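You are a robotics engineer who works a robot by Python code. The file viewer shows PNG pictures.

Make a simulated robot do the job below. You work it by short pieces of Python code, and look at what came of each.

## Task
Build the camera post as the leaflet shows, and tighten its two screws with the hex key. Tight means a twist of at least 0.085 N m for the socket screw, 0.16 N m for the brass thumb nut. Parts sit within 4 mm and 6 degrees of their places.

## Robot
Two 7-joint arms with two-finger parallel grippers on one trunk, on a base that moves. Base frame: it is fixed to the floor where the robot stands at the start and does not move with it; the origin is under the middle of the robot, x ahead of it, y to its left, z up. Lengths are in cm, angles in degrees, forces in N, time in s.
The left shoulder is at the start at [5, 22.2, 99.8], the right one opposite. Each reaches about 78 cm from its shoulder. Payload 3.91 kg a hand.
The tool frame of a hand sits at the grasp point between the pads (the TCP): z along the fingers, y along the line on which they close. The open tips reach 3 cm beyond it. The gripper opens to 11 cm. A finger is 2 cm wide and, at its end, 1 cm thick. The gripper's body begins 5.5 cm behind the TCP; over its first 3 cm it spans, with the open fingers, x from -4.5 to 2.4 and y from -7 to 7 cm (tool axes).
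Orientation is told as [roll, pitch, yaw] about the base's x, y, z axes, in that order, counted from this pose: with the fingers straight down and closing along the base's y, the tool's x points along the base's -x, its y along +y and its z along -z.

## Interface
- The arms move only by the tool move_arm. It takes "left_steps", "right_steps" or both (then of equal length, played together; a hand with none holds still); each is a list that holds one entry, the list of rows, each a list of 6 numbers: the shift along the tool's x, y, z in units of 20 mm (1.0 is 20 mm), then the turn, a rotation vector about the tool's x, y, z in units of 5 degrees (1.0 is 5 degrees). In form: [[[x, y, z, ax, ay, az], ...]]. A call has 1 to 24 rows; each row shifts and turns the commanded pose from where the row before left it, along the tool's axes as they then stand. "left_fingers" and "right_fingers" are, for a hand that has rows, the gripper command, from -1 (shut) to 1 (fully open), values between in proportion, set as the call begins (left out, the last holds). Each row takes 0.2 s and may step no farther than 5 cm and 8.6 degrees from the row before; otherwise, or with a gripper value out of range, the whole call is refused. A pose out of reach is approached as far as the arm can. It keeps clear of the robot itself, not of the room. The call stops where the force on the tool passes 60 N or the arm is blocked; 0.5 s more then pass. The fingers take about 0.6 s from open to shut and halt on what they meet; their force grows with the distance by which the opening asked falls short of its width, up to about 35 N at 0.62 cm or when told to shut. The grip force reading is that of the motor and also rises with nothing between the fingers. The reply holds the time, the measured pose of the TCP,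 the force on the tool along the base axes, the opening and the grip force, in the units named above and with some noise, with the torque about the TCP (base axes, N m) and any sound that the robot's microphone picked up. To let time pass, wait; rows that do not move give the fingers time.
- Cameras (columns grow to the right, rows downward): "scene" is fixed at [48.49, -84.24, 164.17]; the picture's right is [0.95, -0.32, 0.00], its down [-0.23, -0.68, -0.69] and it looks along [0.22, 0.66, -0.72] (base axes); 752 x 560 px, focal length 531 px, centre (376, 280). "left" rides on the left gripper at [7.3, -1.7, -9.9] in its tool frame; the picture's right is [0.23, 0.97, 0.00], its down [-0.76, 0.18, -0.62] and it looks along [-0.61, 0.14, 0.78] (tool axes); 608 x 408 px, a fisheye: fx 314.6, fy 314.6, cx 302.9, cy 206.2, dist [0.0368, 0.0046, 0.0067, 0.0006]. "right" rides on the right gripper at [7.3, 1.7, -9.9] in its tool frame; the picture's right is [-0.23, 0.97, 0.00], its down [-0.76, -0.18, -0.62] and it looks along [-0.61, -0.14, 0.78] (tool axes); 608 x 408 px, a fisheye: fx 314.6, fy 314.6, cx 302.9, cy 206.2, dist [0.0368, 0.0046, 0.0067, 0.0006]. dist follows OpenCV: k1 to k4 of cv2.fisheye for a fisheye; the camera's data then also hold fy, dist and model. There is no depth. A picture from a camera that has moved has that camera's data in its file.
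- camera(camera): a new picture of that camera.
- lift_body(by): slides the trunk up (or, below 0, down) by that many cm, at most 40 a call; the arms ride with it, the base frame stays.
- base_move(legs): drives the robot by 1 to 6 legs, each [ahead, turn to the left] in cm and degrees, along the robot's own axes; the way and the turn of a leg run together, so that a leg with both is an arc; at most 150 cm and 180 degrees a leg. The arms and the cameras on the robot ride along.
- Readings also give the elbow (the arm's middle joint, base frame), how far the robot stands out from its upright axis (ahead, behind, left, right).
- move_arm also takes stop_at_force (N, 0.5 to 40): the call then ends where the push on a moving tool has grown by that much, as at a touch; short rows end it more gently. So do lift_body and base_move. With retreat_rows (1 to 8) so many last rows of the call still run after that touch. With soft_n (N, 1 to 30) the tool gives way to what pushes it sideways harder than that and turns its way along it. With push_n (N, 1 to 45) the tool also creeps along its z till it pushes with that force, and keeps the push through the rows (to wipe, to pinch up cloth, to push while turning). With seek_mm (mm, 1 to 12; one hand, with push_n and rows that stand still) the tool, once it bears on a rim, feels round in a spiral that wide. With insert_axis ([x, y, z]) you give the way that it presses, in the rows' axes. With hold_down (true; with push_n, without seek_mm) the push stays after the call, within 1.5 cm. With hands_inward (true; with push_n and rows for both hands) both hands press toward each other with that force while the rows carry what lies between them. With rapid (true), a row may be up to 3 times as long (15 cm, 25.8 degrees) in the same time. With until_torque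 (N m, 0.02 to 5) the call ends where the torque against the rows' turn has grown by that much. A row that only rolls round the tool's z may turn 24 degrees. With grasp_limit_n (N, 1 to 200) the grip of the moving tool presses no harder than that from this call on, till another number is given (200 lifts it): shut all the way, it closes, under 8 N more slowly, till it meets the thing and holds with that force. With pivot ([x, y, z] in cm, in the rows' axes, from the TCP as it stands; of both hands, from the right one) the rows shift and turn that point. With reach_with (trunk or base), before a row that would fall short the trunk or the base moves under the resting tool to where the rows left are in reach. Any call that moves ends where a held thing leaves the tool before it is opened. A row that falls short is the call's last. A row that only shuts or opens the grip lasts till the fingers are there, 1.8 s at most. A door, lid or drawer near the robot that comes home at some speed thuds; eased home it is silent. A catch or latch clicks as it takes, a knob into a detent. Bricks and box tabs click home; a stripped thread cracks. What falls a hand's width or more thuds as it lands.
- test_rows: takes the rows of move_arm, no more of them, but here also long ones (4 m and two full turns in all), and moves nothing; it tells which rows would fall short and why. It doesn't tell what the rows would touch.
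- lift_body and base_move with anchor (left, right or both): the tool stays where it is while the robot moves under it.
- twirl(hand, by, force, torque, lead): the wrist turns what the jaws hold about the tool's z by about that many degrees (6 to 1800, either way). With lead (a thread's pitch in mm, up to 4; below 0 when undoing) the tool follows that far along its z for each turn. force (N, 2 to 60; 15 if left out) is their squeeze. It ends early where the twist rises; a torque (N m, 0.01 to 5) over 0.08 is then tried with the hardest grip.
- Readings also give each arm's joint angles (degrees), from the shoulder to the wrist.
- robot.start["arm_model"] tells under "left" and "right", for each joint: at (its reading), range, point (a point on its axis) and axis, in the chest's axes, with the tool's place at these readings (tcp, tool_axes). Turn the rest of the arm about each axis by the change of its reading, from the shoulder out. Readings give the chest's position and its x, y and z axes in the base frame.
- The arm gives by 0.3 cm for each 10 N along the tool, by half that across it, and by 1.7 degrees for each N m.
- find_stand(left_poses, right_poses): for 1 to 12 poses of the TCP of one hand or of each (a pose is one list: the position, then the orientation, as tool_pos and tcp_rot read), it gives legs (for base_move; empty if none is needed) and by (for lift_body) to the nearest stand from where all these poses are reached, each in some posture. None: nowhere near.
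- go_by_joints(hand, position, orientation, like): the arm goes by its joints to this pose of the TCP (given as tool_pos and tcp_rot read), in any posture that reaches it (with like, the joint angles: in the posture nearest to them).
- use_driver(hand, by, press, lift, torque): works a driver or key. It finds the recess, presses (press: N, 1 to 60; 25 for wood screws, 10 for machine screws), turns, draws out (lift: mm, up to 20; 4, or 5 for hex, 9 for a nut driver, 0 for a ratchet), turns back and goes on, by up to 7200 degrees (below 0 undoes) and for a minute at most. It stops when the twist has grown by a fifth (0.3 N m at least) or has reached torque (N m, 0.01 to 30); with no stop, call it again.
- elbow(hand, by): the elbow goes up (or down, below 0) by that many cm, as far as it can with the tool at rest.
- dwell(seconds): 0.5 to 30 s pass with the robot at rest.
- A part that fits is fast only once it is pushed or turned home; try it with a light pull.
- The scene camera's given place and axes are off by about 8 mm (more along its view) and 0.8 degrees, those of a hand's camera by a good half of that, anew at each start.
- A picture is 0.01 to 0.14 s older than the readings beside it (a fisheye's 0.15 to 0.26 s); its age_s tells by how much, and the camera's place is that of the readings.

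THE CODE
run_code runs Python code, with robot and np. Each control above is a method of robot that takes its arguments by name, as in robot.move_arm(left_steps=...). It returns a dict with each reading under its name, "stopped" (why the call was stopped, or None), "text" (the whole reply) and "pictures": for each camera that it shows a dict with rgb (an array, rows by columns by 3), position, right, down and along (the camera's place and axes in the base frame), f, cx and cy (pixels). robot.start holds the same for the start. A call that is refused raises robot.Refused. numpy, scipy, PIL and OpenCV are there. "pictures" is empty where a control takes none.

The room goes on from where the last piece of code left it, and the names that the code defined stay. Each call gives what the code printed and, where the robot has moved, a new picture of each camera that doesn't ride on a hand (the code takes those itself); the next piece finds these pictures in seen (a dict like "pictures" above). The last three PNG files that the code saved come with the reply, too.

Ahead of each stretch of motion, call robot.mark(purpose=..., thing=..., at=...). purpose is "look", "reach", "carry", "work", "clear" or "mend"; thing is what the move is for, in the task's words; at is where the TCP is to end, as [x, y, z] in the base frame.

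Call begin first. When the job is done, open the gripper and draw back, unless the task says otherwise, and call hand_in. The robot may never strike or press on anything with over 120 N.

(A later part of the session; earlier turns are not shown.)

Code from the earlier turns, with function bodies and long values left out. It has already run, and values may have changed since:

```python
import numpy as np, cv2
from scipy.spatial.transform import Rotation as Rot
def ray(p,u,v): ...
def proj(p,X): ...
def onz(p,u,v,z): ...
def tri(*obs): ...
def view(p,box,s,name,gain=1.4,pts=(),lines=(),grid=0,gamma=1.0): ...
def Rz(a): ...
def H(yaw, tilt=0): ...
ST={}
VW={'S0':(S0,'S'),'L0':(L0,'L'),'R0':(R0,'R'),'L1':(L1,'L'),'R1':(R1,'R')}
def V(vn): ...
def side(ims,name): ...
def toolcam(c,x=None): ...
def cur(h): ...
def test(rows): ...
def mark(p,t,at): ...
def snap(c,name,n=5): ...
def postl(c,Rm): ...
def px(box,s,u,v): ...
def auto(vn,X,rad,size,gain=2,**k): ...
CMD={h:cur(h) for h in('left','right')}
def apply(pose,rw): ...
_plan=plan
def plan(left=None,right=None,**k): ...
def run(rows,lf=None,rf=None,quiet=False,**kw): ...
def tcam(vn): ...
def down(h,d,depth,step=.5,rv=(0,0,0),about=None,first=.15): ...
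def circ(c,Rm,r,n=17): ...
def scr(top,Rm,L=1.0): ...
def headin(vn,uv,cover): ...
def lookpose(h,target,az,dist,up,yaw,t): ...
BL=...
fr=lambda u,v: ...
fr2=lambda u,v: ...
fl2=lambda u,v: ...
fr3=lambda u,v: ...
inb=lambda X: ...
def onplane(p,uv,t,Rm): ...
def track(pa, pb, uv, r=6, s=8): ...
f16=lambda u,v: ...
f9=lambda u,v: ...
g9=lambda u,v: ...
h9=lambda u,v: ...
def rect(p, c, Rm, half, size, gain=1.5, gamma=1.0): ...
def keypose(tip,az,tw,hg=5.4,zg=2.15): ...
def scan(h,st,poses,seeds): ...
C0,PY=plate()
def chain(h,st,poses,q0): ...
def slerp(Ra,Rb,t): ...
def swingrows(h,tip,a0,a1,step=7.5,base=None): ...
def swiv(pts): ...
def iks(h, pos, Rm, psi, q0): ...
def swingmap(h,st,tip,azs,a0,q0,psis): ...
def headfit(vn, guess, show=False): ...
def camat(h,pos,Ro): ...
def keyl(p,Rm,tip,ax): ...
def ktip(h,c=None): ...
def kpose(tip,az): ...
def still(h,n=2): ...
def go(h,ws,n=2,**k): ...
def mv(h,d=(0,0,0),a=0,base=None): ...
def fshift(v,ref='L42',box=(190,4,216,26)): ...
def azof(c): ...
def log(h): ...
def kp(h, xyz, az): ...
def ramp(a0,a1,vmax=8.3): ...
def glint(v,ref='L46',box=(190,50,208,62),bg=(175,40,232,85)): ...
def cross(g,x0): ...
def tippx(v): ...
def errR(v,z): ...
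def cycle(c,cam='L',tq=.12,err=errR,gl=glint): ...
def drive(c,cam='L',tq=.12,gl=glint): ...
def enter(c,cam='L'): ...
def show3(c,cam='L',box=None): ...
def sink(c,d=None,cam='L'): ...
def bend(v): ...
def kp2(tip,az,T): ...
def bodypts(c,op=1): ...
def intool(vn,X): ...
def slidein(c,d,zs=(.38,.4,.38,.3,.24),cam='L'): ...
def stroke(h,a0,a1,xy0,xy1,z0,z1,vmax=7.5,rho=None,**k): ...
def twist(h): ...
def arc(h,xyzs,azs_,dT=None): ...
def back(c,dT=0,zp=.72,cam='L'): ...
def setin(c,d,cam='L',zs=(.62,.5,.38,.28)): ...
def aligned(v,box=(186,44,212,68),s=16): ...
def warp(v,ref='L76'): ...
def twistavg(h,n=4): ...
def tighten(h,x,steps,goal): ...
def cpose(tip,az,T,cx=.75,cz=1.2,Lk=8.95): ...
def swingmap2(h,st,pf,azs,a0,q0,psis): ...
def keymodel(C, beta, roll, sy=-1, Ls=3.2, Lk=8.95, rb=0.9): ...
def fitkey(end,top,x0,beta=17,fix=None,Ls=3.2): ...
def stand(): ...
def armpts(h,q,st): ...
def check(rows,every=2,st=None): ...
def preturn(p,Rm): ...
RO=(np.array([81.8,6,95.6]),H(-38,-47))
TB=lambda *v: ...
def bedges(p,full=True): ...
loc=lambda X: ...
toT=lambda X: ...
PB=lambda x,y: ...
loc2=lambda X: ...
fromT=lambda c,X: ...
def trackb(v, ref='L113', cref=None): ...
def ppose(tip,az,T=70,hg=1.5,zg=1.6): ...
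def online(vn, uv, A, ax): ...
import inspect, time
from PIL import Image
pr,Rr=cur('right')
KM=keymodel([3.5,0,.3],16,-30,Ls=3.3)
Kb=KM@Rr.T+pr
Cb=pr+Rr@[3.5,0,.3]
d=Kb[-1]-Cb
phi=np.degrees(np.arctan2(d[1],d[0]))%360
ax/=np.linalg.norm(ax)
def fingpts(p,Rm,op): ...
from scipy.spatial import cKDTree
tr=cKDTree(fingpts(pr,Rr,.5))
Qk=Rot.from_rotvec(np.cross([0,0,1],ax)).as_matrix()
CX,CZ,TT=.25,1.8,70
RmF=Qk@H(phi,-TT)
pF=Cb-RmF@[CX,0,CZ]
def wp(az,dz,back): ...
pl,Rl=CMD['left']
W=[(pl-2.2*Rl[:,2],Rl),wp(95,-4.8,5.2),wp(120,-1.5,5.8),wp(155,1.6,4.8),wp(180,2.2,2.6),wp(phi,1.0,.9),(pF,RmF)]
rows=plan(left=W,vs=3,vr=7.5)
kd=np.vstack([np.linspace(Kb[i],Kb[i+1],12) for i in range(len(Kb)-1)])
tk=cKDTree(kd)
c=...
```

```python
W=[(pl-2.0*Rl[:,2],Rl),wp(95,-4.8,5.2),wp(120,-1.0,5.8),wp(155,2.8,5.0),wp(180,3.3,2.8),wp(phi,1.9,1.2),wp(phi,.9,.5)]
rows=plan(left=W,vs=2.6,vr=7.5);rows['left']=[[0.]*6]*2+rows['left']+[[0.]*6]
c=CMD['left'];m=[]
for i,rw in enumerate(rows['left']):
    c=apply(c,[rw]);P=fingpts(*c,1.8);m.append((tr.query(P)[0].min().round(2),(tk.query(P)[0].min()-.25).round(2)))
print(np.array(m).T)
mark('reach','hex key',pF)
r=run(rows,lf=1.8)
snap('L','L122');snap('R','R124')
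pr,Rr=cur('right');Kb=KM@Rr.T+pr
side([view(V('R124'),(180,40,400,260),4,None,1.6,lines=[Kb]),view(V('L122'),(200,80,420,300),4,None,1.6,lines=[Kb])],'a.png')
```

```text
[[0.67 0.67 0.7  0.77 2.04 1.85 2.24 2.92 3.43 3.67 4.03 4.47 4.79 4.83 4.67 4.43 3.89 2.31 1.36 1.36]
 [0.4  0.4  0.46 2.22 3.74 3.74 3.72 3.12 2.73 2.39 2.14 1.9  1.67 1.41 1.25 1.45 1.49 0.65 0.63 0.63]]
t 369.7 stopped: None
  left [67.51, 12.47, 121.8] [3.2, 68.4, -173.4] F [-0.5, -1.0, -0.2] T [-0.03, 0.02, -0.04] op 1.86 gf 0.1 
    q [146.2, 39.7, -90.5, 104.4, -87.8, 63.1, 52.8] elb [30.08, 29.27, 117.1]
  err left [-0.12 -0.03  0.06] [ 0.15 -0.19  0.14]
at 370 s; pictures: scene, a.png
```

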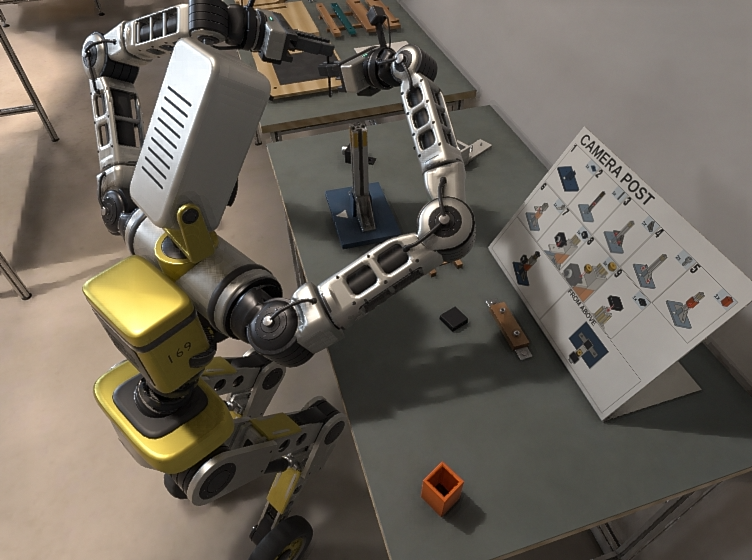

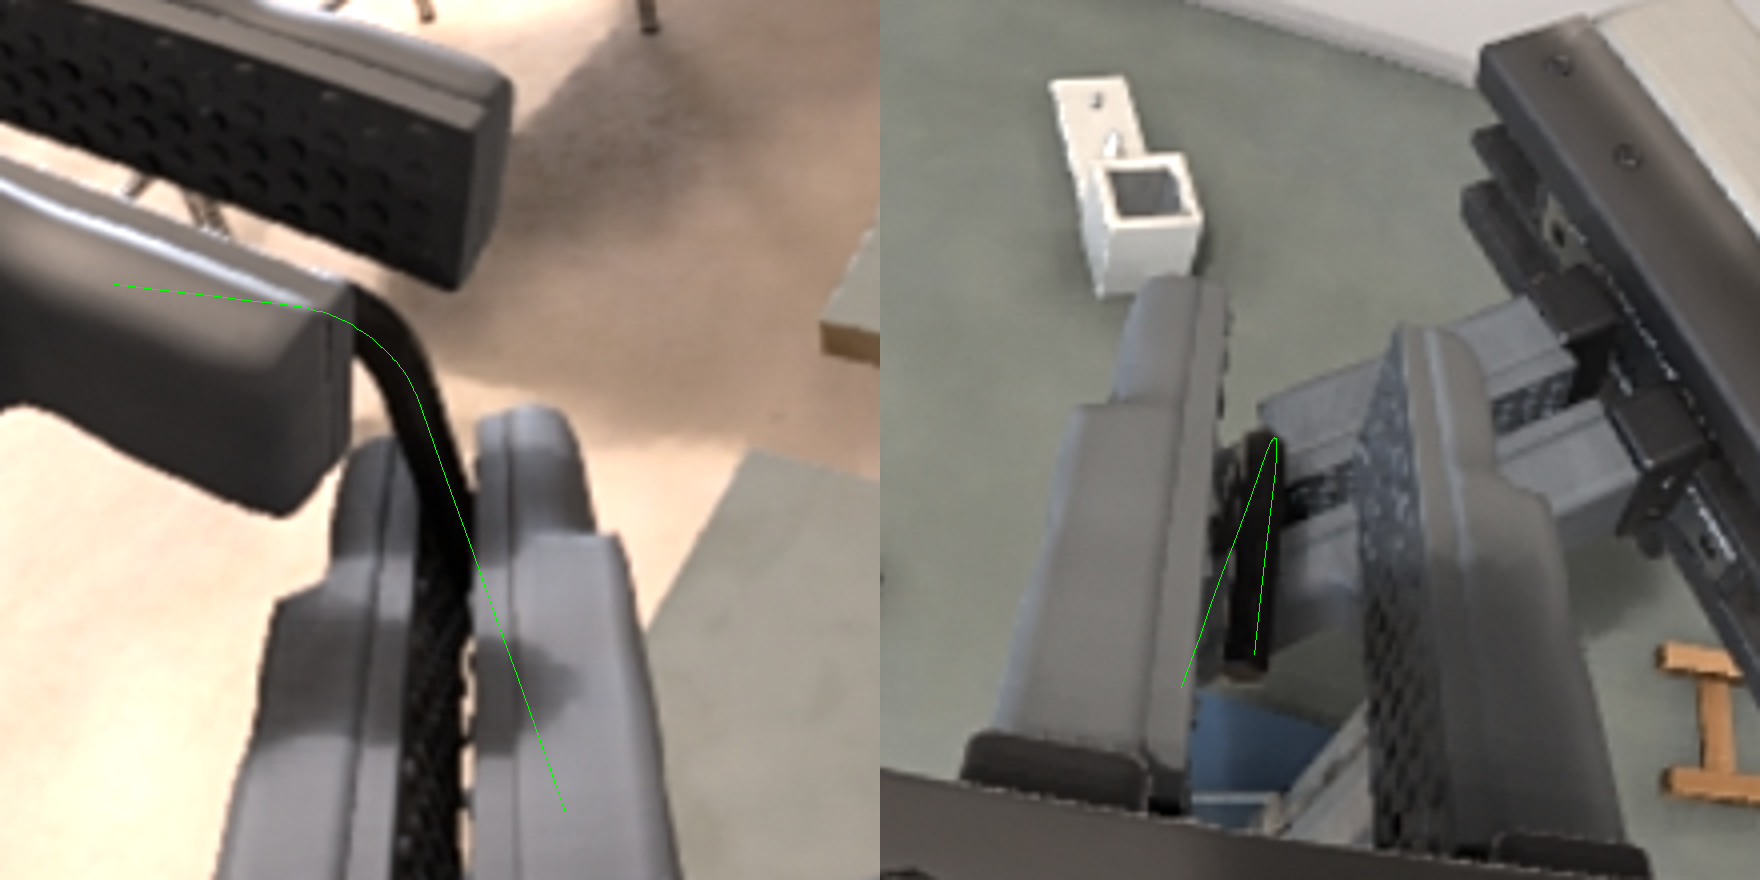

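```python
pl,Rl=cur('left');Kl=(Kb-pl)@Rl;tc=tcam('L122');print(np.round(Kl[[0,4,-1]],2))
def onx(p,uv,k,val):
    o,d=ray(p,*uv);return o+d*(val-o[k])/d[k]
e1=onx(tc,px((200,80),4,1246-880,655),0,Kl[-1][0]);e2=onx(tc,px((200,80),4,1260-880,470),0,Kl[7][0]);print(e1,e2,Kl[7])
dy=(e1[1]+e2[1])/2;print(dy)
pF2=CMD['left'][0]+(pF-wp(phi,.9,.5)[0])+Rl[:,1]*dy
rows=plan(left=[(pF2,RmF)],n=3);rows['left']+=[[0.]*6]
r=run(rows,lf=1.2)
snap('L','L123');snap('R','R125')
pr,Rr=cur('right');Kb=KM@Rr.T+pr
side([view(V('R125'),(180,40,400,260),4,None,1.6,lines=[Kb]),view(tcam('L123'),(200,80,420,300),4,None,2.2,lines=[[[x,0,z] for x,z in((CX-3*.94,CZ+3*.34),(CX,CZ),(CX-3.3*.34,CZ-3.3*.94))]])],'a.png')
```

```text
[[-8.81 -0.05  5.84]
 [-0.74 -0.04  2.63]
 [-1.52 -0.05 -0.32]]
[-1.52 -0.15 -0.47] [-0.7  -0.24  1.73] [-0.7  -0.04  1.94]
-0.19182976682634112
t 370.8 stopped: None
  left [68.3, 12.75, 120.76] [3.2, 68.4, -173.5] F [0.0, 0.7, -0.2] T [-0.03, -0.01, 0.0] op 1.22 gf 0.0 
    q [145.0, 39.9, -91.1, 105.5, -89.5, 62.0, 53.7] elb [30.6, 30.0, 117.08]
  err left [ 0.18  0.03 -0.08] [ 0.15 -0.19  0.04]
at 371 s; pictures: scene, a.png
```

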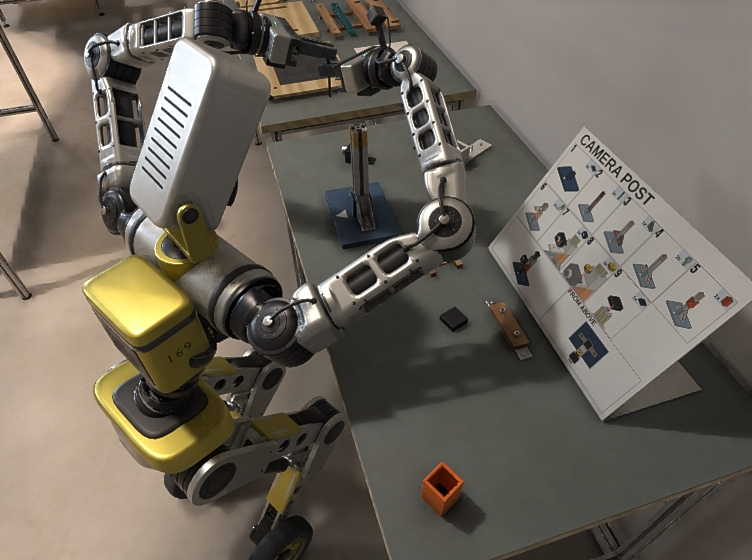

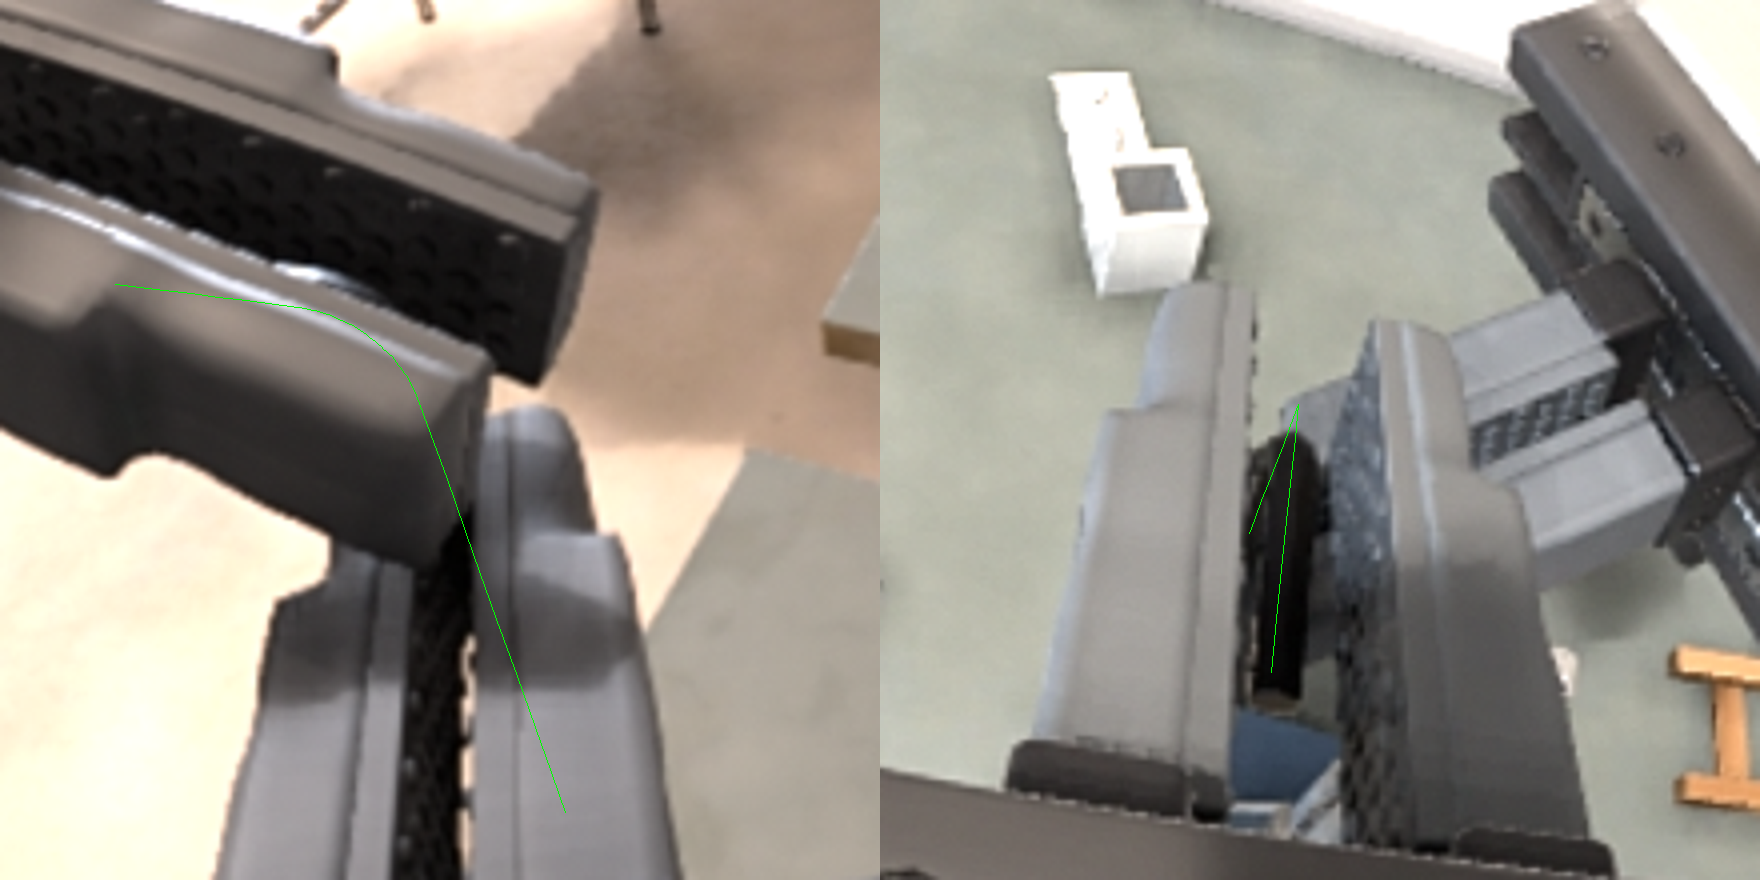

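```python
mark('reach','hex key',CMD['left'][0])
r=run({'left':[[0.]*6]*3},lf=0)
print(r['right_wrist_force'],r['right_ft_torque'])
KT=np.array([CX-8.95*np.sin(np.radians(TT)),0,CZ+8.95*np.cos(np.radians(TT))]);print(KT,ktip('left'))
HL=TB(3.95,0,1.55);print(HL,RO)
pr,Rr=CMD['right']
WR=[(pr-3.5*Rr[:,2],Rr),(np.array([77.,5.5,118]),H(-50,-68)),(np.array([82.5,4.5,110]),H(-42,-56)),(np.array([82.5,5.6,100]),H(-38,-48)),RO]
RL0=Qk.T@CMD['left'][1]
def lpose(tip,az): Rm=Rz(az-phi)@RL0;return np.array(tip)-Rm@KT,Rm
WL=[lpose([70,12.8,110.5],183),lpose([71.5,13,101],172),lpose([73.2,11.2,92],161),lpose(HL+[0,0,1.3],159.5)]
rr=plan(right=WR,vs=3.6);rl=plan(left=WL,vs=3.2)
nl=len(rl['left']);nr=len(rr['right']);print(nl,nr)
Z=[[0.]*6]
rows={'right':Z*2+rr['right'],'left':Z*6+rl['left']}
N=max(map(len,rows.values()))
for h in rows: rows[h]+=Z*(N-len(rows[h]))
check(rows,2);test(rows);
```

```text
t 371.8 stopped: None
  left [68.31, 12.76, 120.75] [3.2, 68.3, -173.4] F [0.2, -0.4, 0.4] T [-0.02, 0.0, 0.04] op 0.46 gf 35.1 
    q [145.0, 39.9, -91.1, 105.5, -89.5, 62.0, 53.7] elb [30.6, 30.0, 117.08]
  err left [ 0.19  0.04 -0.09] [ 0.14 -0.1   0.14]
[-0.3, -0.6, -0.3] [0.02, 0.01, -0.03]
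[-8.16  0.    4.86] [ 69.82  12.66 111.37]
[73.37 10.8  88.08] (array([81.8,  6. , 95.6]), array([[-0.54,  0.62, -0.58],
       [ 0.42,  0.79,  0.45],
       [ 0.73,  0.  , -0.68]]))
9 11
0 r [ 70.  12. 117.] elb [ 78. -27. 107.] post 6 e0.0 | l [ 68.  13. 121.] elb [ 35.  32. 113.] post 11 e0.0 arms -1
2 r [ 71.  10. 118.] elb [ 78. -28. 106.] post 7 e0.0 | l [ 68.  13. 121.] elb [ 35.  32. 113.] post 11 e0.0 arms -1
4 r [ 77.   6. 118.] elb [ 77. -29. 108.] post 6 e0.0 | l [ 68.  13. 121.] elb [ 35.  32. 113.] post 11 e0.0 arms 4
6 r [ 81.   5. 114.] elb [ 76. -26. 109.] post 5 e0.0 | l [ 68.  13. 119.] elb [ 35.  32. 112.] post 9 e0.0 arms 10
8 r [ 82.   5. 107.] elb [ 77. -26. 107.] post 4 e0.0 | l [ 69.  13. 113.] elb [ 35.  35. 108.] post 5 e0.0 arms 10
10 r [ 82.   6. 100.] elb [ 78. -26. 105.] post 4 e0.0 | l [ 70.  13. 108.] elb [ 34.  36. 103.] post 3 e0.0 arms 10
12 r [82.  6. 96.] elb [ 79. -27. 103.] post 4 e0.0 | l [ 71.  12. 102.] elb [35. 36. 99.] post 2 e0.0 arms 7
14 r [82.  6. 96.] elb [ 79. -27. 103.] post 4 e0.0 | l [72. 11. 99.] elb [35. 36. 95.] post 1 e0.0 arms 5
{'right': array([101.,  25., -87.,  59., -40.,  89., -73.]), 'left': array([  83.,   49.,  -64.,  126., -117.,   47.,   36.])}
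{'right': 15, 'left': 15} every row is in reach
at 372 s; pictures: scene
```

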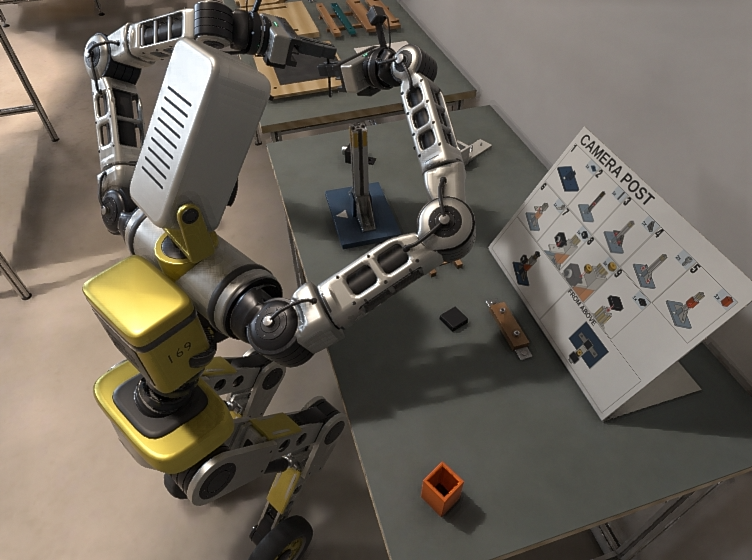

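```python
WL=[lpose([70,12.8,110.5],183),lpose([71.5,13.2,101],172),lpose([73.2,11.4,92.5],161),lpose(HL+[0,0,1.6],159.5)]
rl=plan(left=WL,vs=2.8)
rows={'right':Z*2+rr['right'],'left':Z*5+rl['left']+Z}
N=max(map(len,rows.values()))
for h in rows: rows[h]+=Z*(N-len(rows[h]))
mark('carry','hex key',WL[-1][0])
r=run(rows,rf=2.0)
snap('R','R126',6);snap('L','L124')
def kmodelL():
    p,Rm=cur('left');return keymodel([CX,0,CZ],90-TT,90,Ls=3.3)@Rm.T+p
side([view(V('R126'),(130,0,430,300),3,None,1.6,lines=[kmodelL()]+scr(HL,BL[1])),auto('R126',HL+[0,0,.7],2,900,lines=[kmodelL()]+circ(HL,BL[1],.5),say=True)],'a.png')
view(V('L124'),(0,0,608,408),2,'b.png',1.4,lines=[kmodelL()]+scr(HL,BL[1]));
```

```text
t 375.5 stopped: None
  right [81.74, 5.65, 95.39] [0.0, 47.2, -38.0] F [-0.2, 0.7, -0.3] T [0.02, 0.01, -0.02] op 2.02 gf 0.0 
    q [100.4, 26.0, -86.3, 59.4, -40.0, 89.5, -73.3] elb [78.58, -27.25, 102.09]
  left [71.76, 11.43, 98.96] [-0.4, 70.1, 159.4] F [0.3, -0.1, 0.1] T [-0.01, 0.01, 0.0] op 0.46 gf 35.2 
    q [115.7, 51.2, -101.0, 125.4, -119.8, 28.6, 52.3] elb [32.43, 35.92, 105.45]
  err right [-0.06 -0.35 -0.21] [ 0.12  0.16 -0.  ]
  err left [ 0.06  0.01 -0.05] [ 0.09 -0.14  0.28]
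R126 (248, 51) 15.517
at 375 s; pictures: scene, a.png, b.png
```

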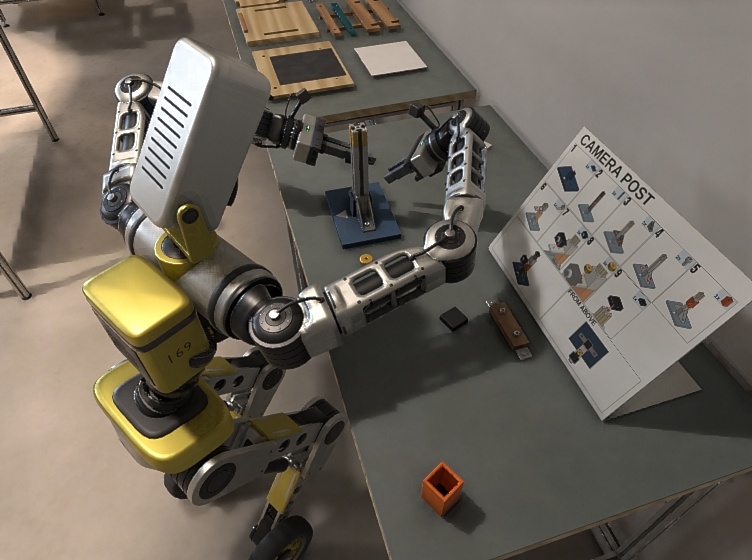

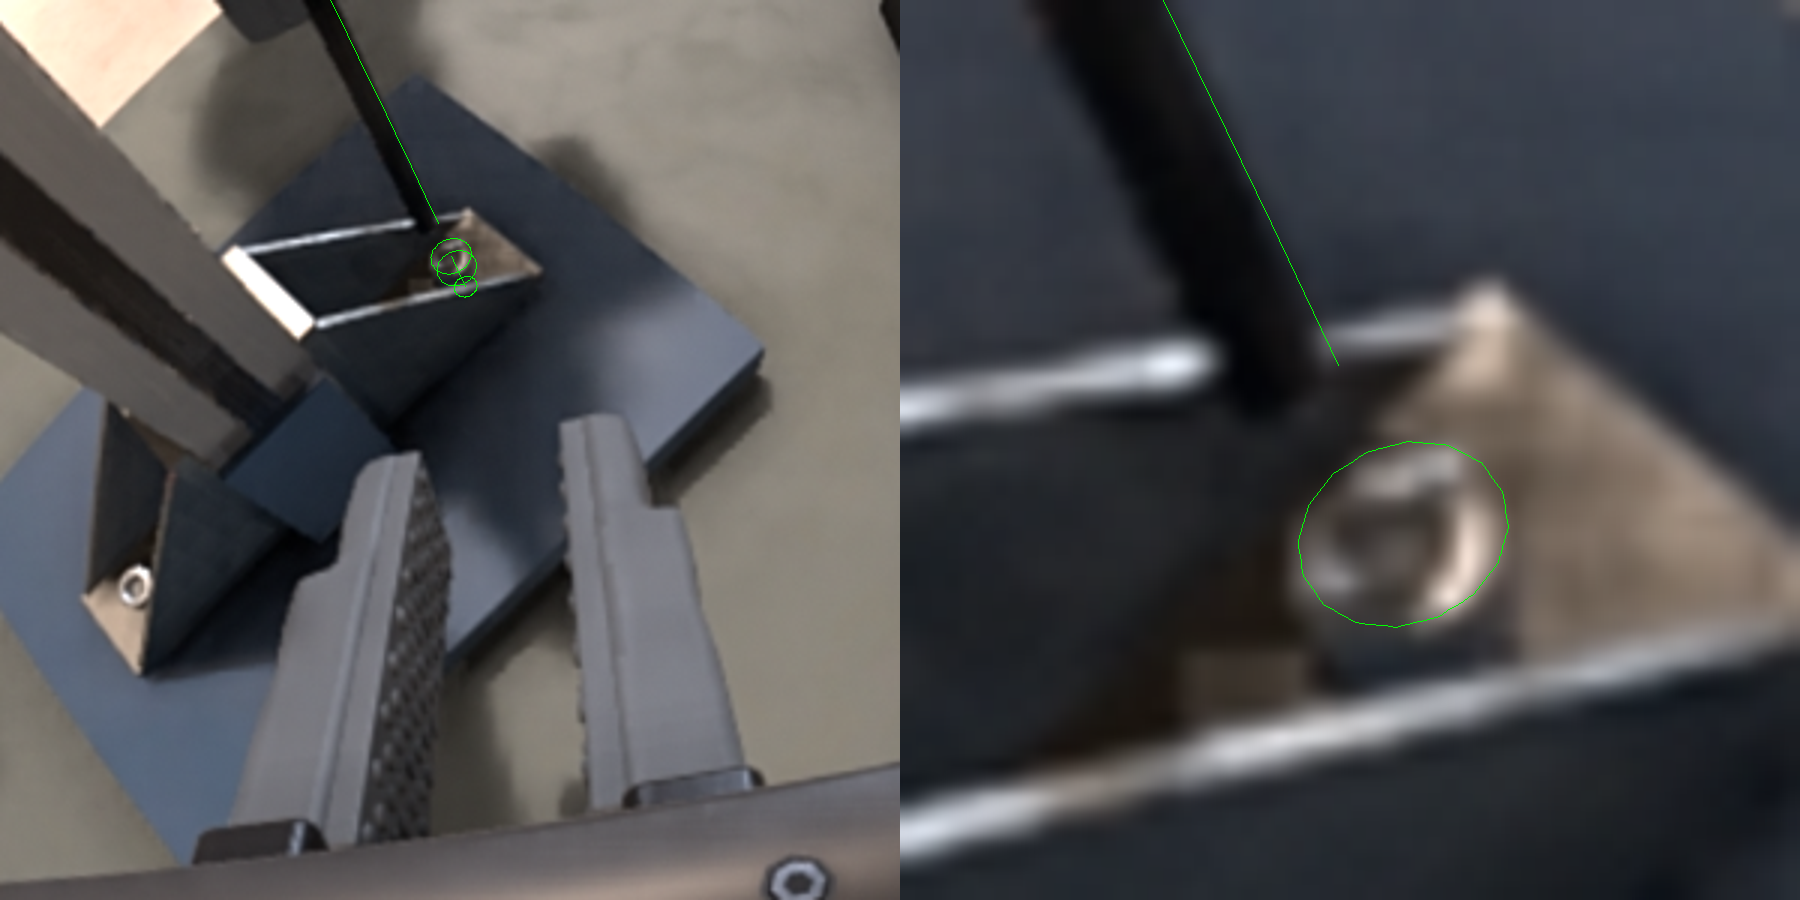

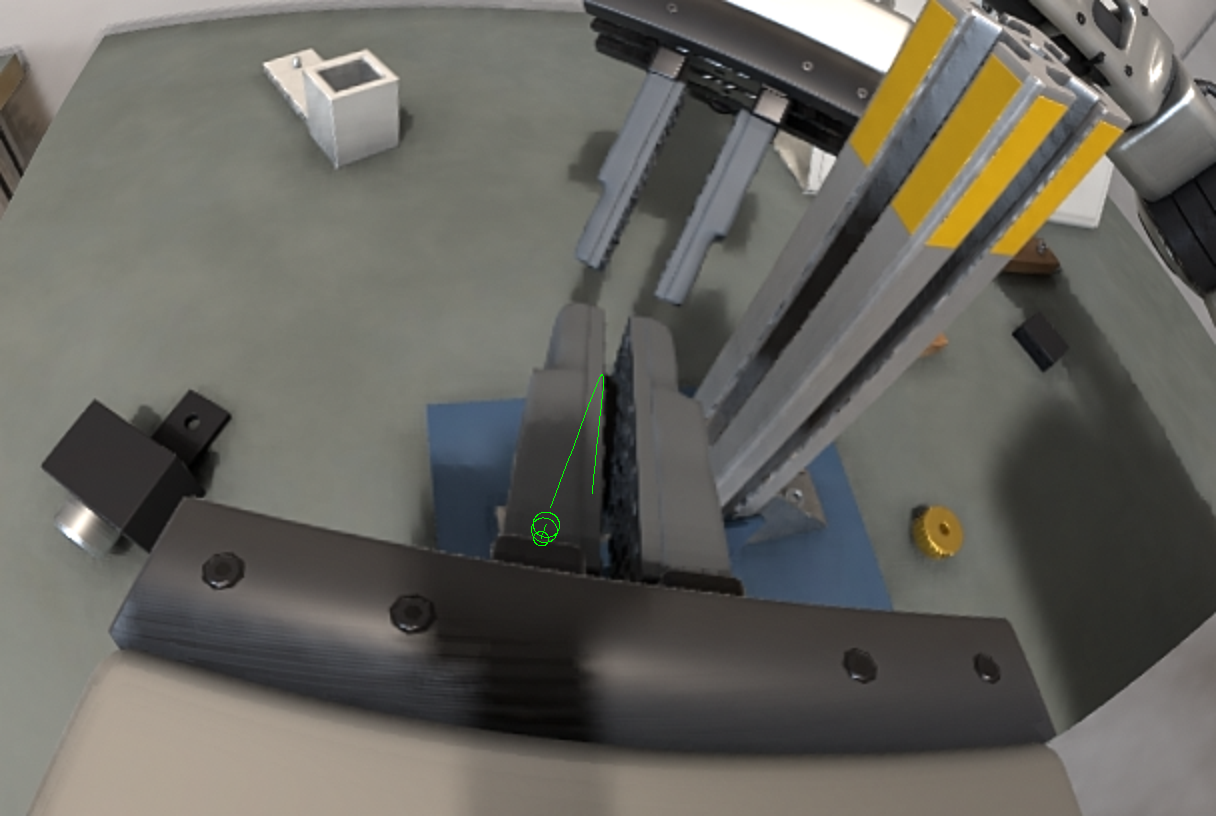

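```python
snap('R','R126',10);snap('S','S126',12)
p=V('R126');print(p['position'])
tipuv=px((248,51),15.517,1263-900,366);scuv=px((248,51),15.517,1397-900,537)
t_=onz(p,*tipuv,ktip('left')[2]);s_=onz(p,*scuv,88.08);print(t_,s_,ktip('left'),HL)
side([rect(p,s_,np.eye(3),1.0,600,2.2),auto('S126',ktip('left')+[0,0,2],9,900,gain=2.2,lines=[kmodelL()]+postl(C0,Rz(PY)) if False else [kmodelL(),[HL,HL+[0,0,.1]]],say=True)],'a.png')
```

```text
[ 84.89   5.71 107.61]
[73.17 10.62 89.63] [73.36 10.77 88.08] [73.45 10.83 89.63] [73.37 10.8  88.08]
S126 (313, 137) 10.976
at 375 s; pictures: a.png
```

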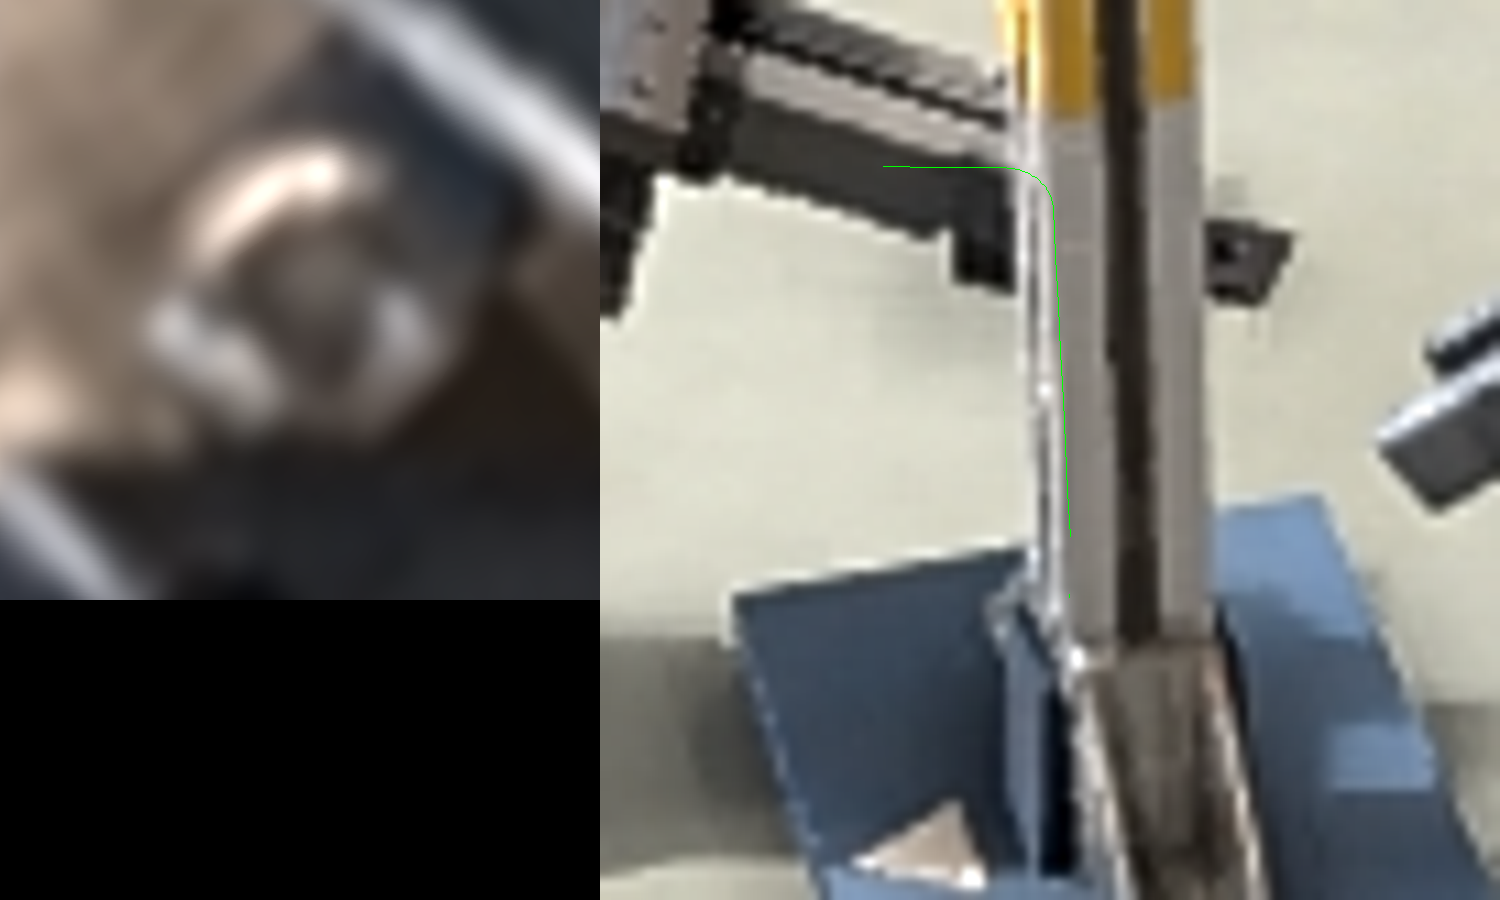

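```python
h='left';x=ktip(h,CMD[h])[:2]+[.19,.15]
mark('work','socket screw',CMD[h][0]+[.2,.15,-1.5])
r=go(h,arc(h,[list(x)+[z] for z in(89.3,88.85,88.6,88.48)],[159.5]*4),n=2)
snap('R','R127',8)
def lookL(vn,rad=1.3,size=700,gain=2.2,X=None,**k): return auto(vn,(HL if X is None else X)+[0,0,.2],rad,size,gain=gain,**k)
BXL=(256,62,300,106)
side([view(V('R126'),BXL,18,None,2.2,gamma=.8,grid=5),view(V('R127'),BXL,18,None,2.2,gamma=.8,grid=5)],'a.png')
```

```text
t 376.7 None tip [73.61 11.04 88.39] cmd [73.56 10.95 88.48] F [-0.14, 0.45, -0.08] T [0.01, 0.0, -0.02] op 0.46 elb [32.79, 35.88, 104.65] q [113.2, 51.2, -100.7, 125.3, -122.9, 28.3, 53.2]
at 377 s; pictures: scene, a.png
```

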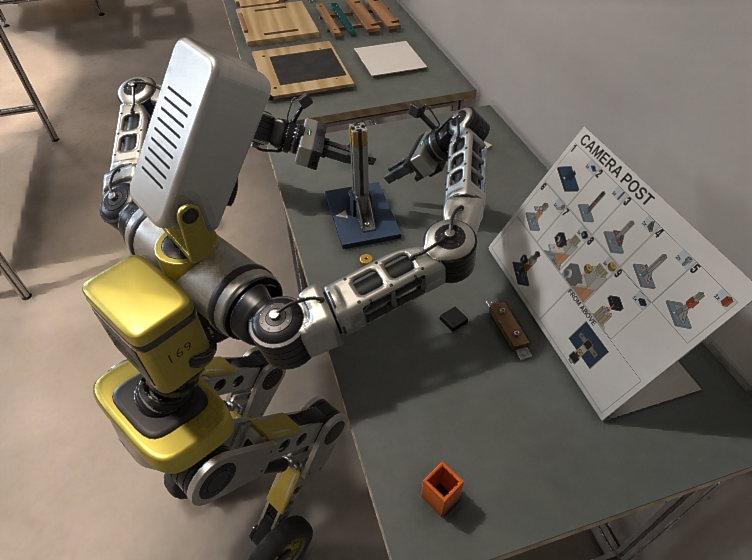

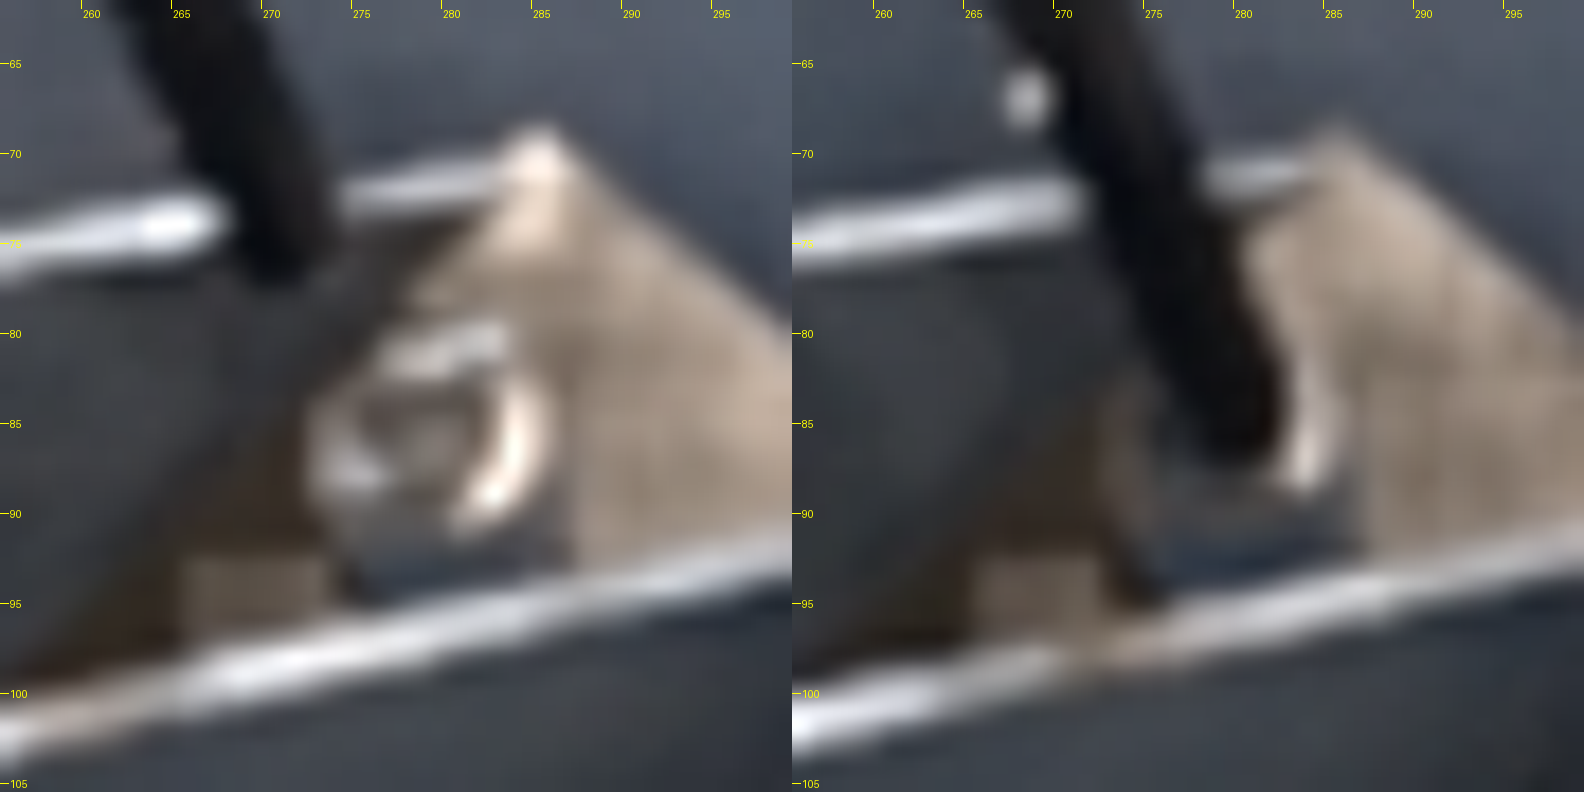

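```python
def hexl(tip,az,L=1.5,r_=.289):
    cs=[r_*np.array([np.cos(a),np.sin(a),0]) for a in np.radians(az+np.arange(0,361,60))]
    return [[np.array(tip)+c for c in cs]]+[[np.array(tip)+c,np.array(tip)+c+[0,0,L]] for c in cs[:6]]
PV=V('R126')   # the right hand stands still: one camera pose for all its pictures
def pv(vn): q=dict(PV);q['f32']=VW[vn][0]['f32'];q['rgb']=VW[vn][0]['rgb'];return q
SL=onz(PV,279.3,85.4,88.08);print(SL)
tp=onz(PV,279.0,84.2,88.39);print(tp)
side([view(pv('R126'),BXL,18,None,2.2,gamma=.8,grid=5,lines=circ(SL,np.eye(3),.5)+hexl(SL,159.5,0,.3)),view(pv('R127'),BXL,18,None,3.2,gamma=.7,grid=5,lines=hexl(tp,159.5))],'a.png')
```

```text
[73.36 10.74 88.08]
[73.46 10.72 88.39]
at 377 s; pictures: a.png
```

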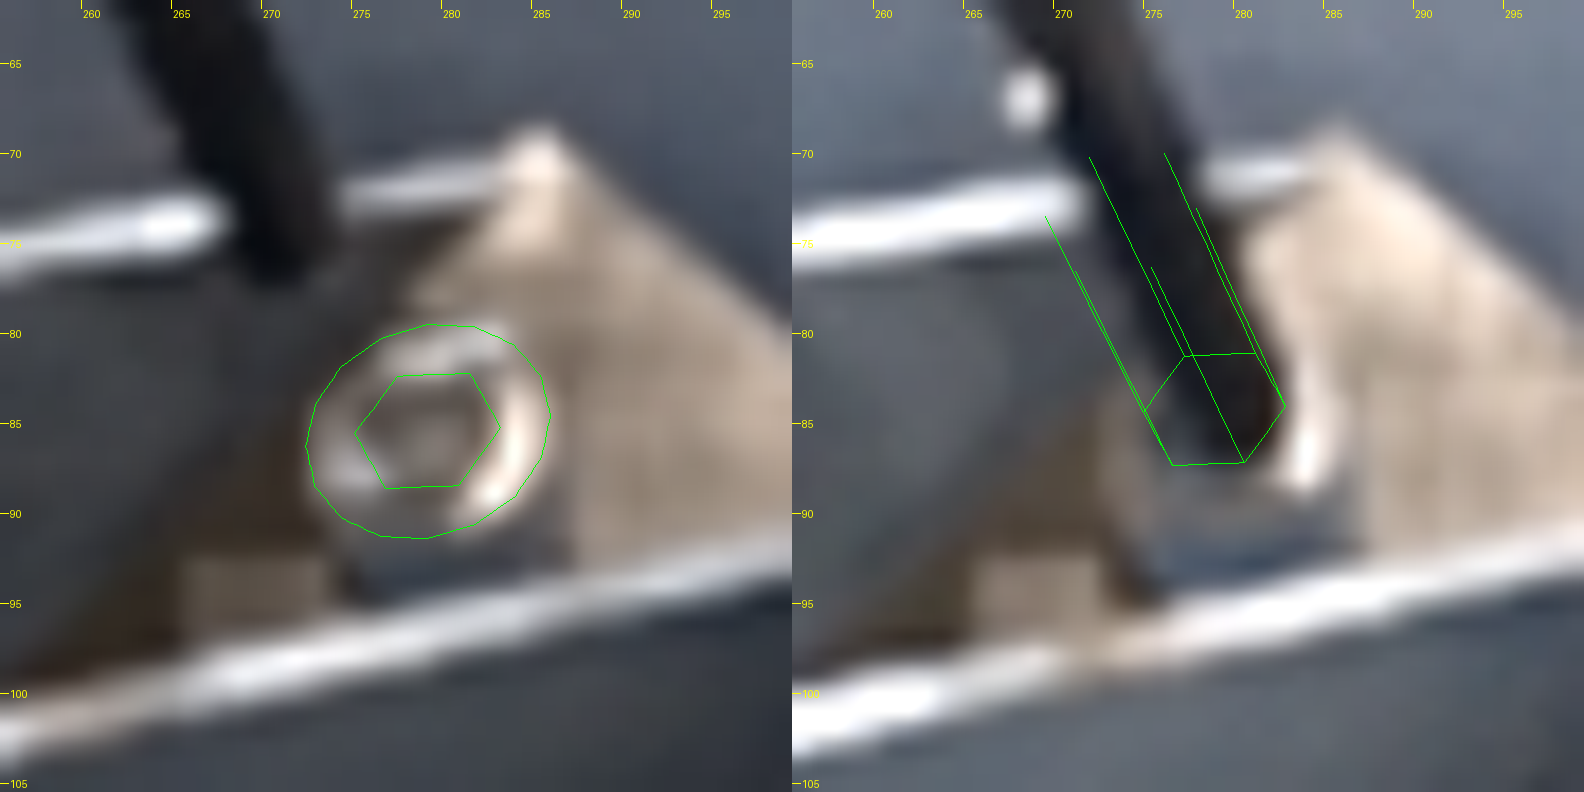

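```python
x=ktip(h,CMD[h])[:2]+[-.10,-.04]
r=go(h,arc(h,[list(x)+[z] for z in(88.42,88.3,88.18,88.08,88.0)],[159.5,159.5,159.5,159,158.5]),n=2)
snap('R','R128',8)
def shw(*vs,**k): side([view(pv(v),BXL,18 if len(vs)<3 else 13,None,3,gamma=.75,grid=5,lines=hexl(SL,159.5,0,.3),**k) for v in vs],'a.png')
shw('R127','R128')
```

```text
t 378.2 None tip [73.51 10.87 88.45] cmd [73.46 10.91 88.  ] F [-0.11, -0.11, 6.97] T [-0.06, -0.1, 0.0] op 0.46 elb [32.87, 35.88, 104.48] q [112.7, 51.6, -100.8, 125.4, -122.8, 27.1, 52.1]
at 378 s; pictures: scene, a.png
```

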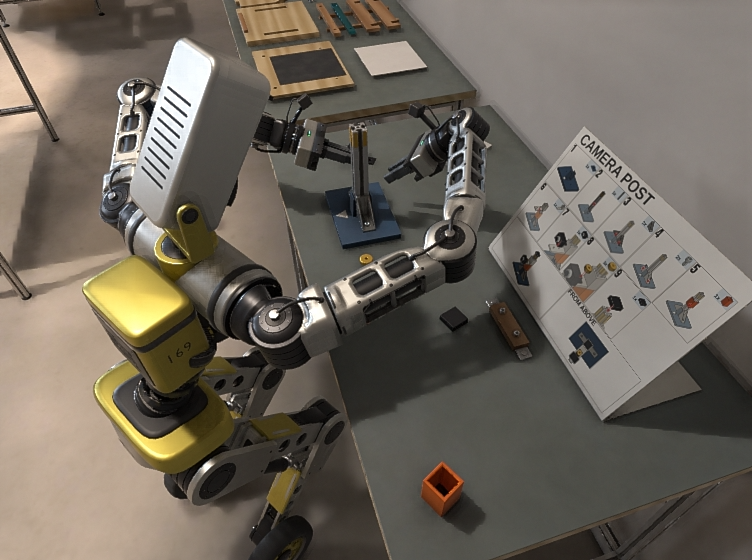

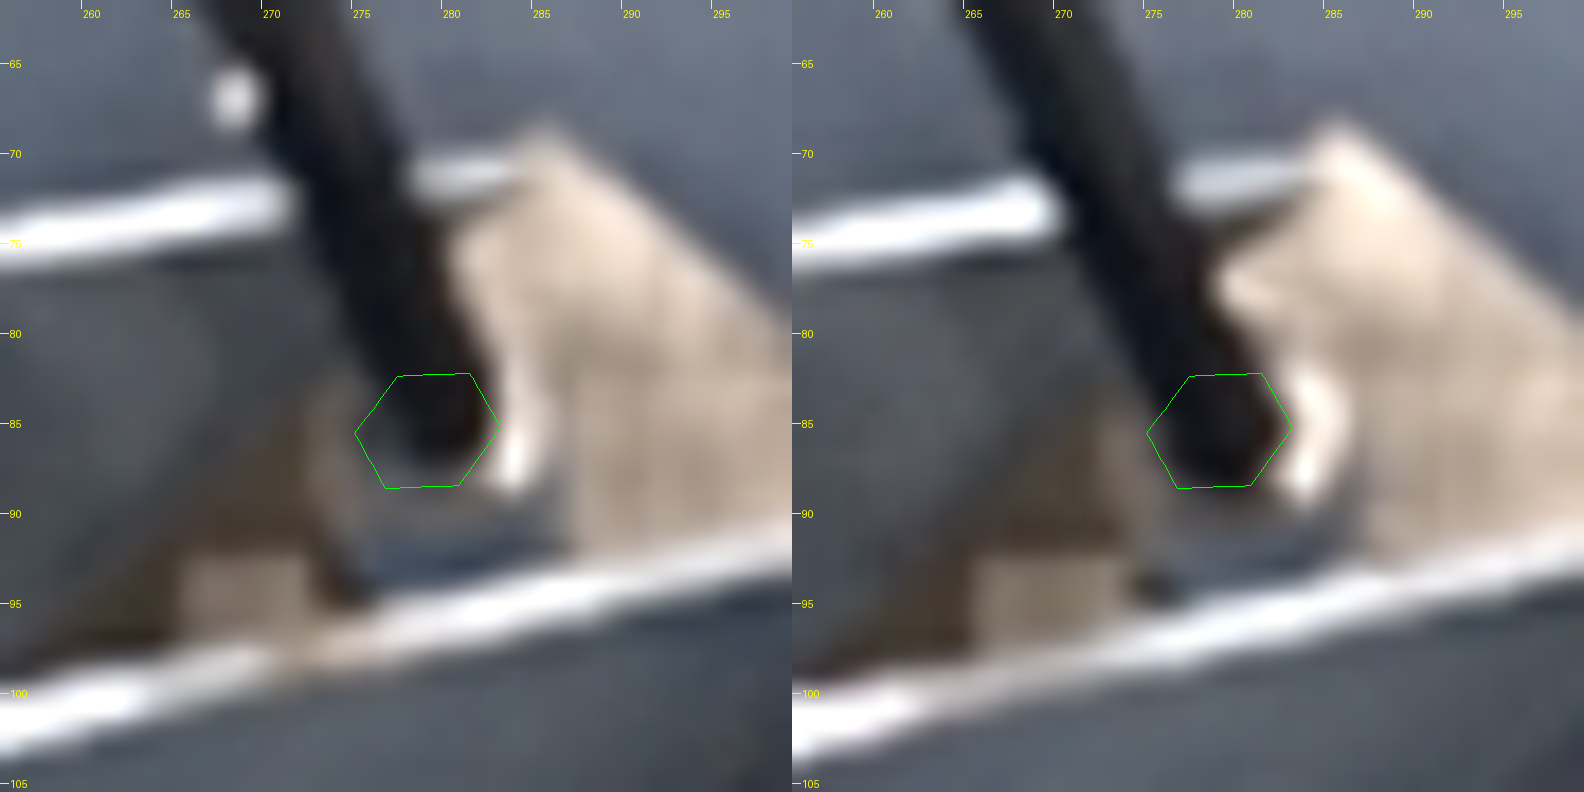

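```python
r=go(h,arc(h,[list(x)+[z] for z in(88.14,88.18,88.18,88.18,88.18,88.18)],[157,153,148,143,138,135]),n=2)
snap('R','R129',8);shw('R128','R129')
```

```text
t 379.9 None tip [73.43 10.9  88.16] cmd [73.46 10.91 88.18] F [-0.26, -0.87, -0.34] T [-0.01, 0.03, 0.0] op 0.46 elb [33.56, 36.39, 100.27] q [99.5, 51.6, -88.3, 109.2, -50.6, 31.5, -32.7]
at 380 s; pictures: scene, a.png
```

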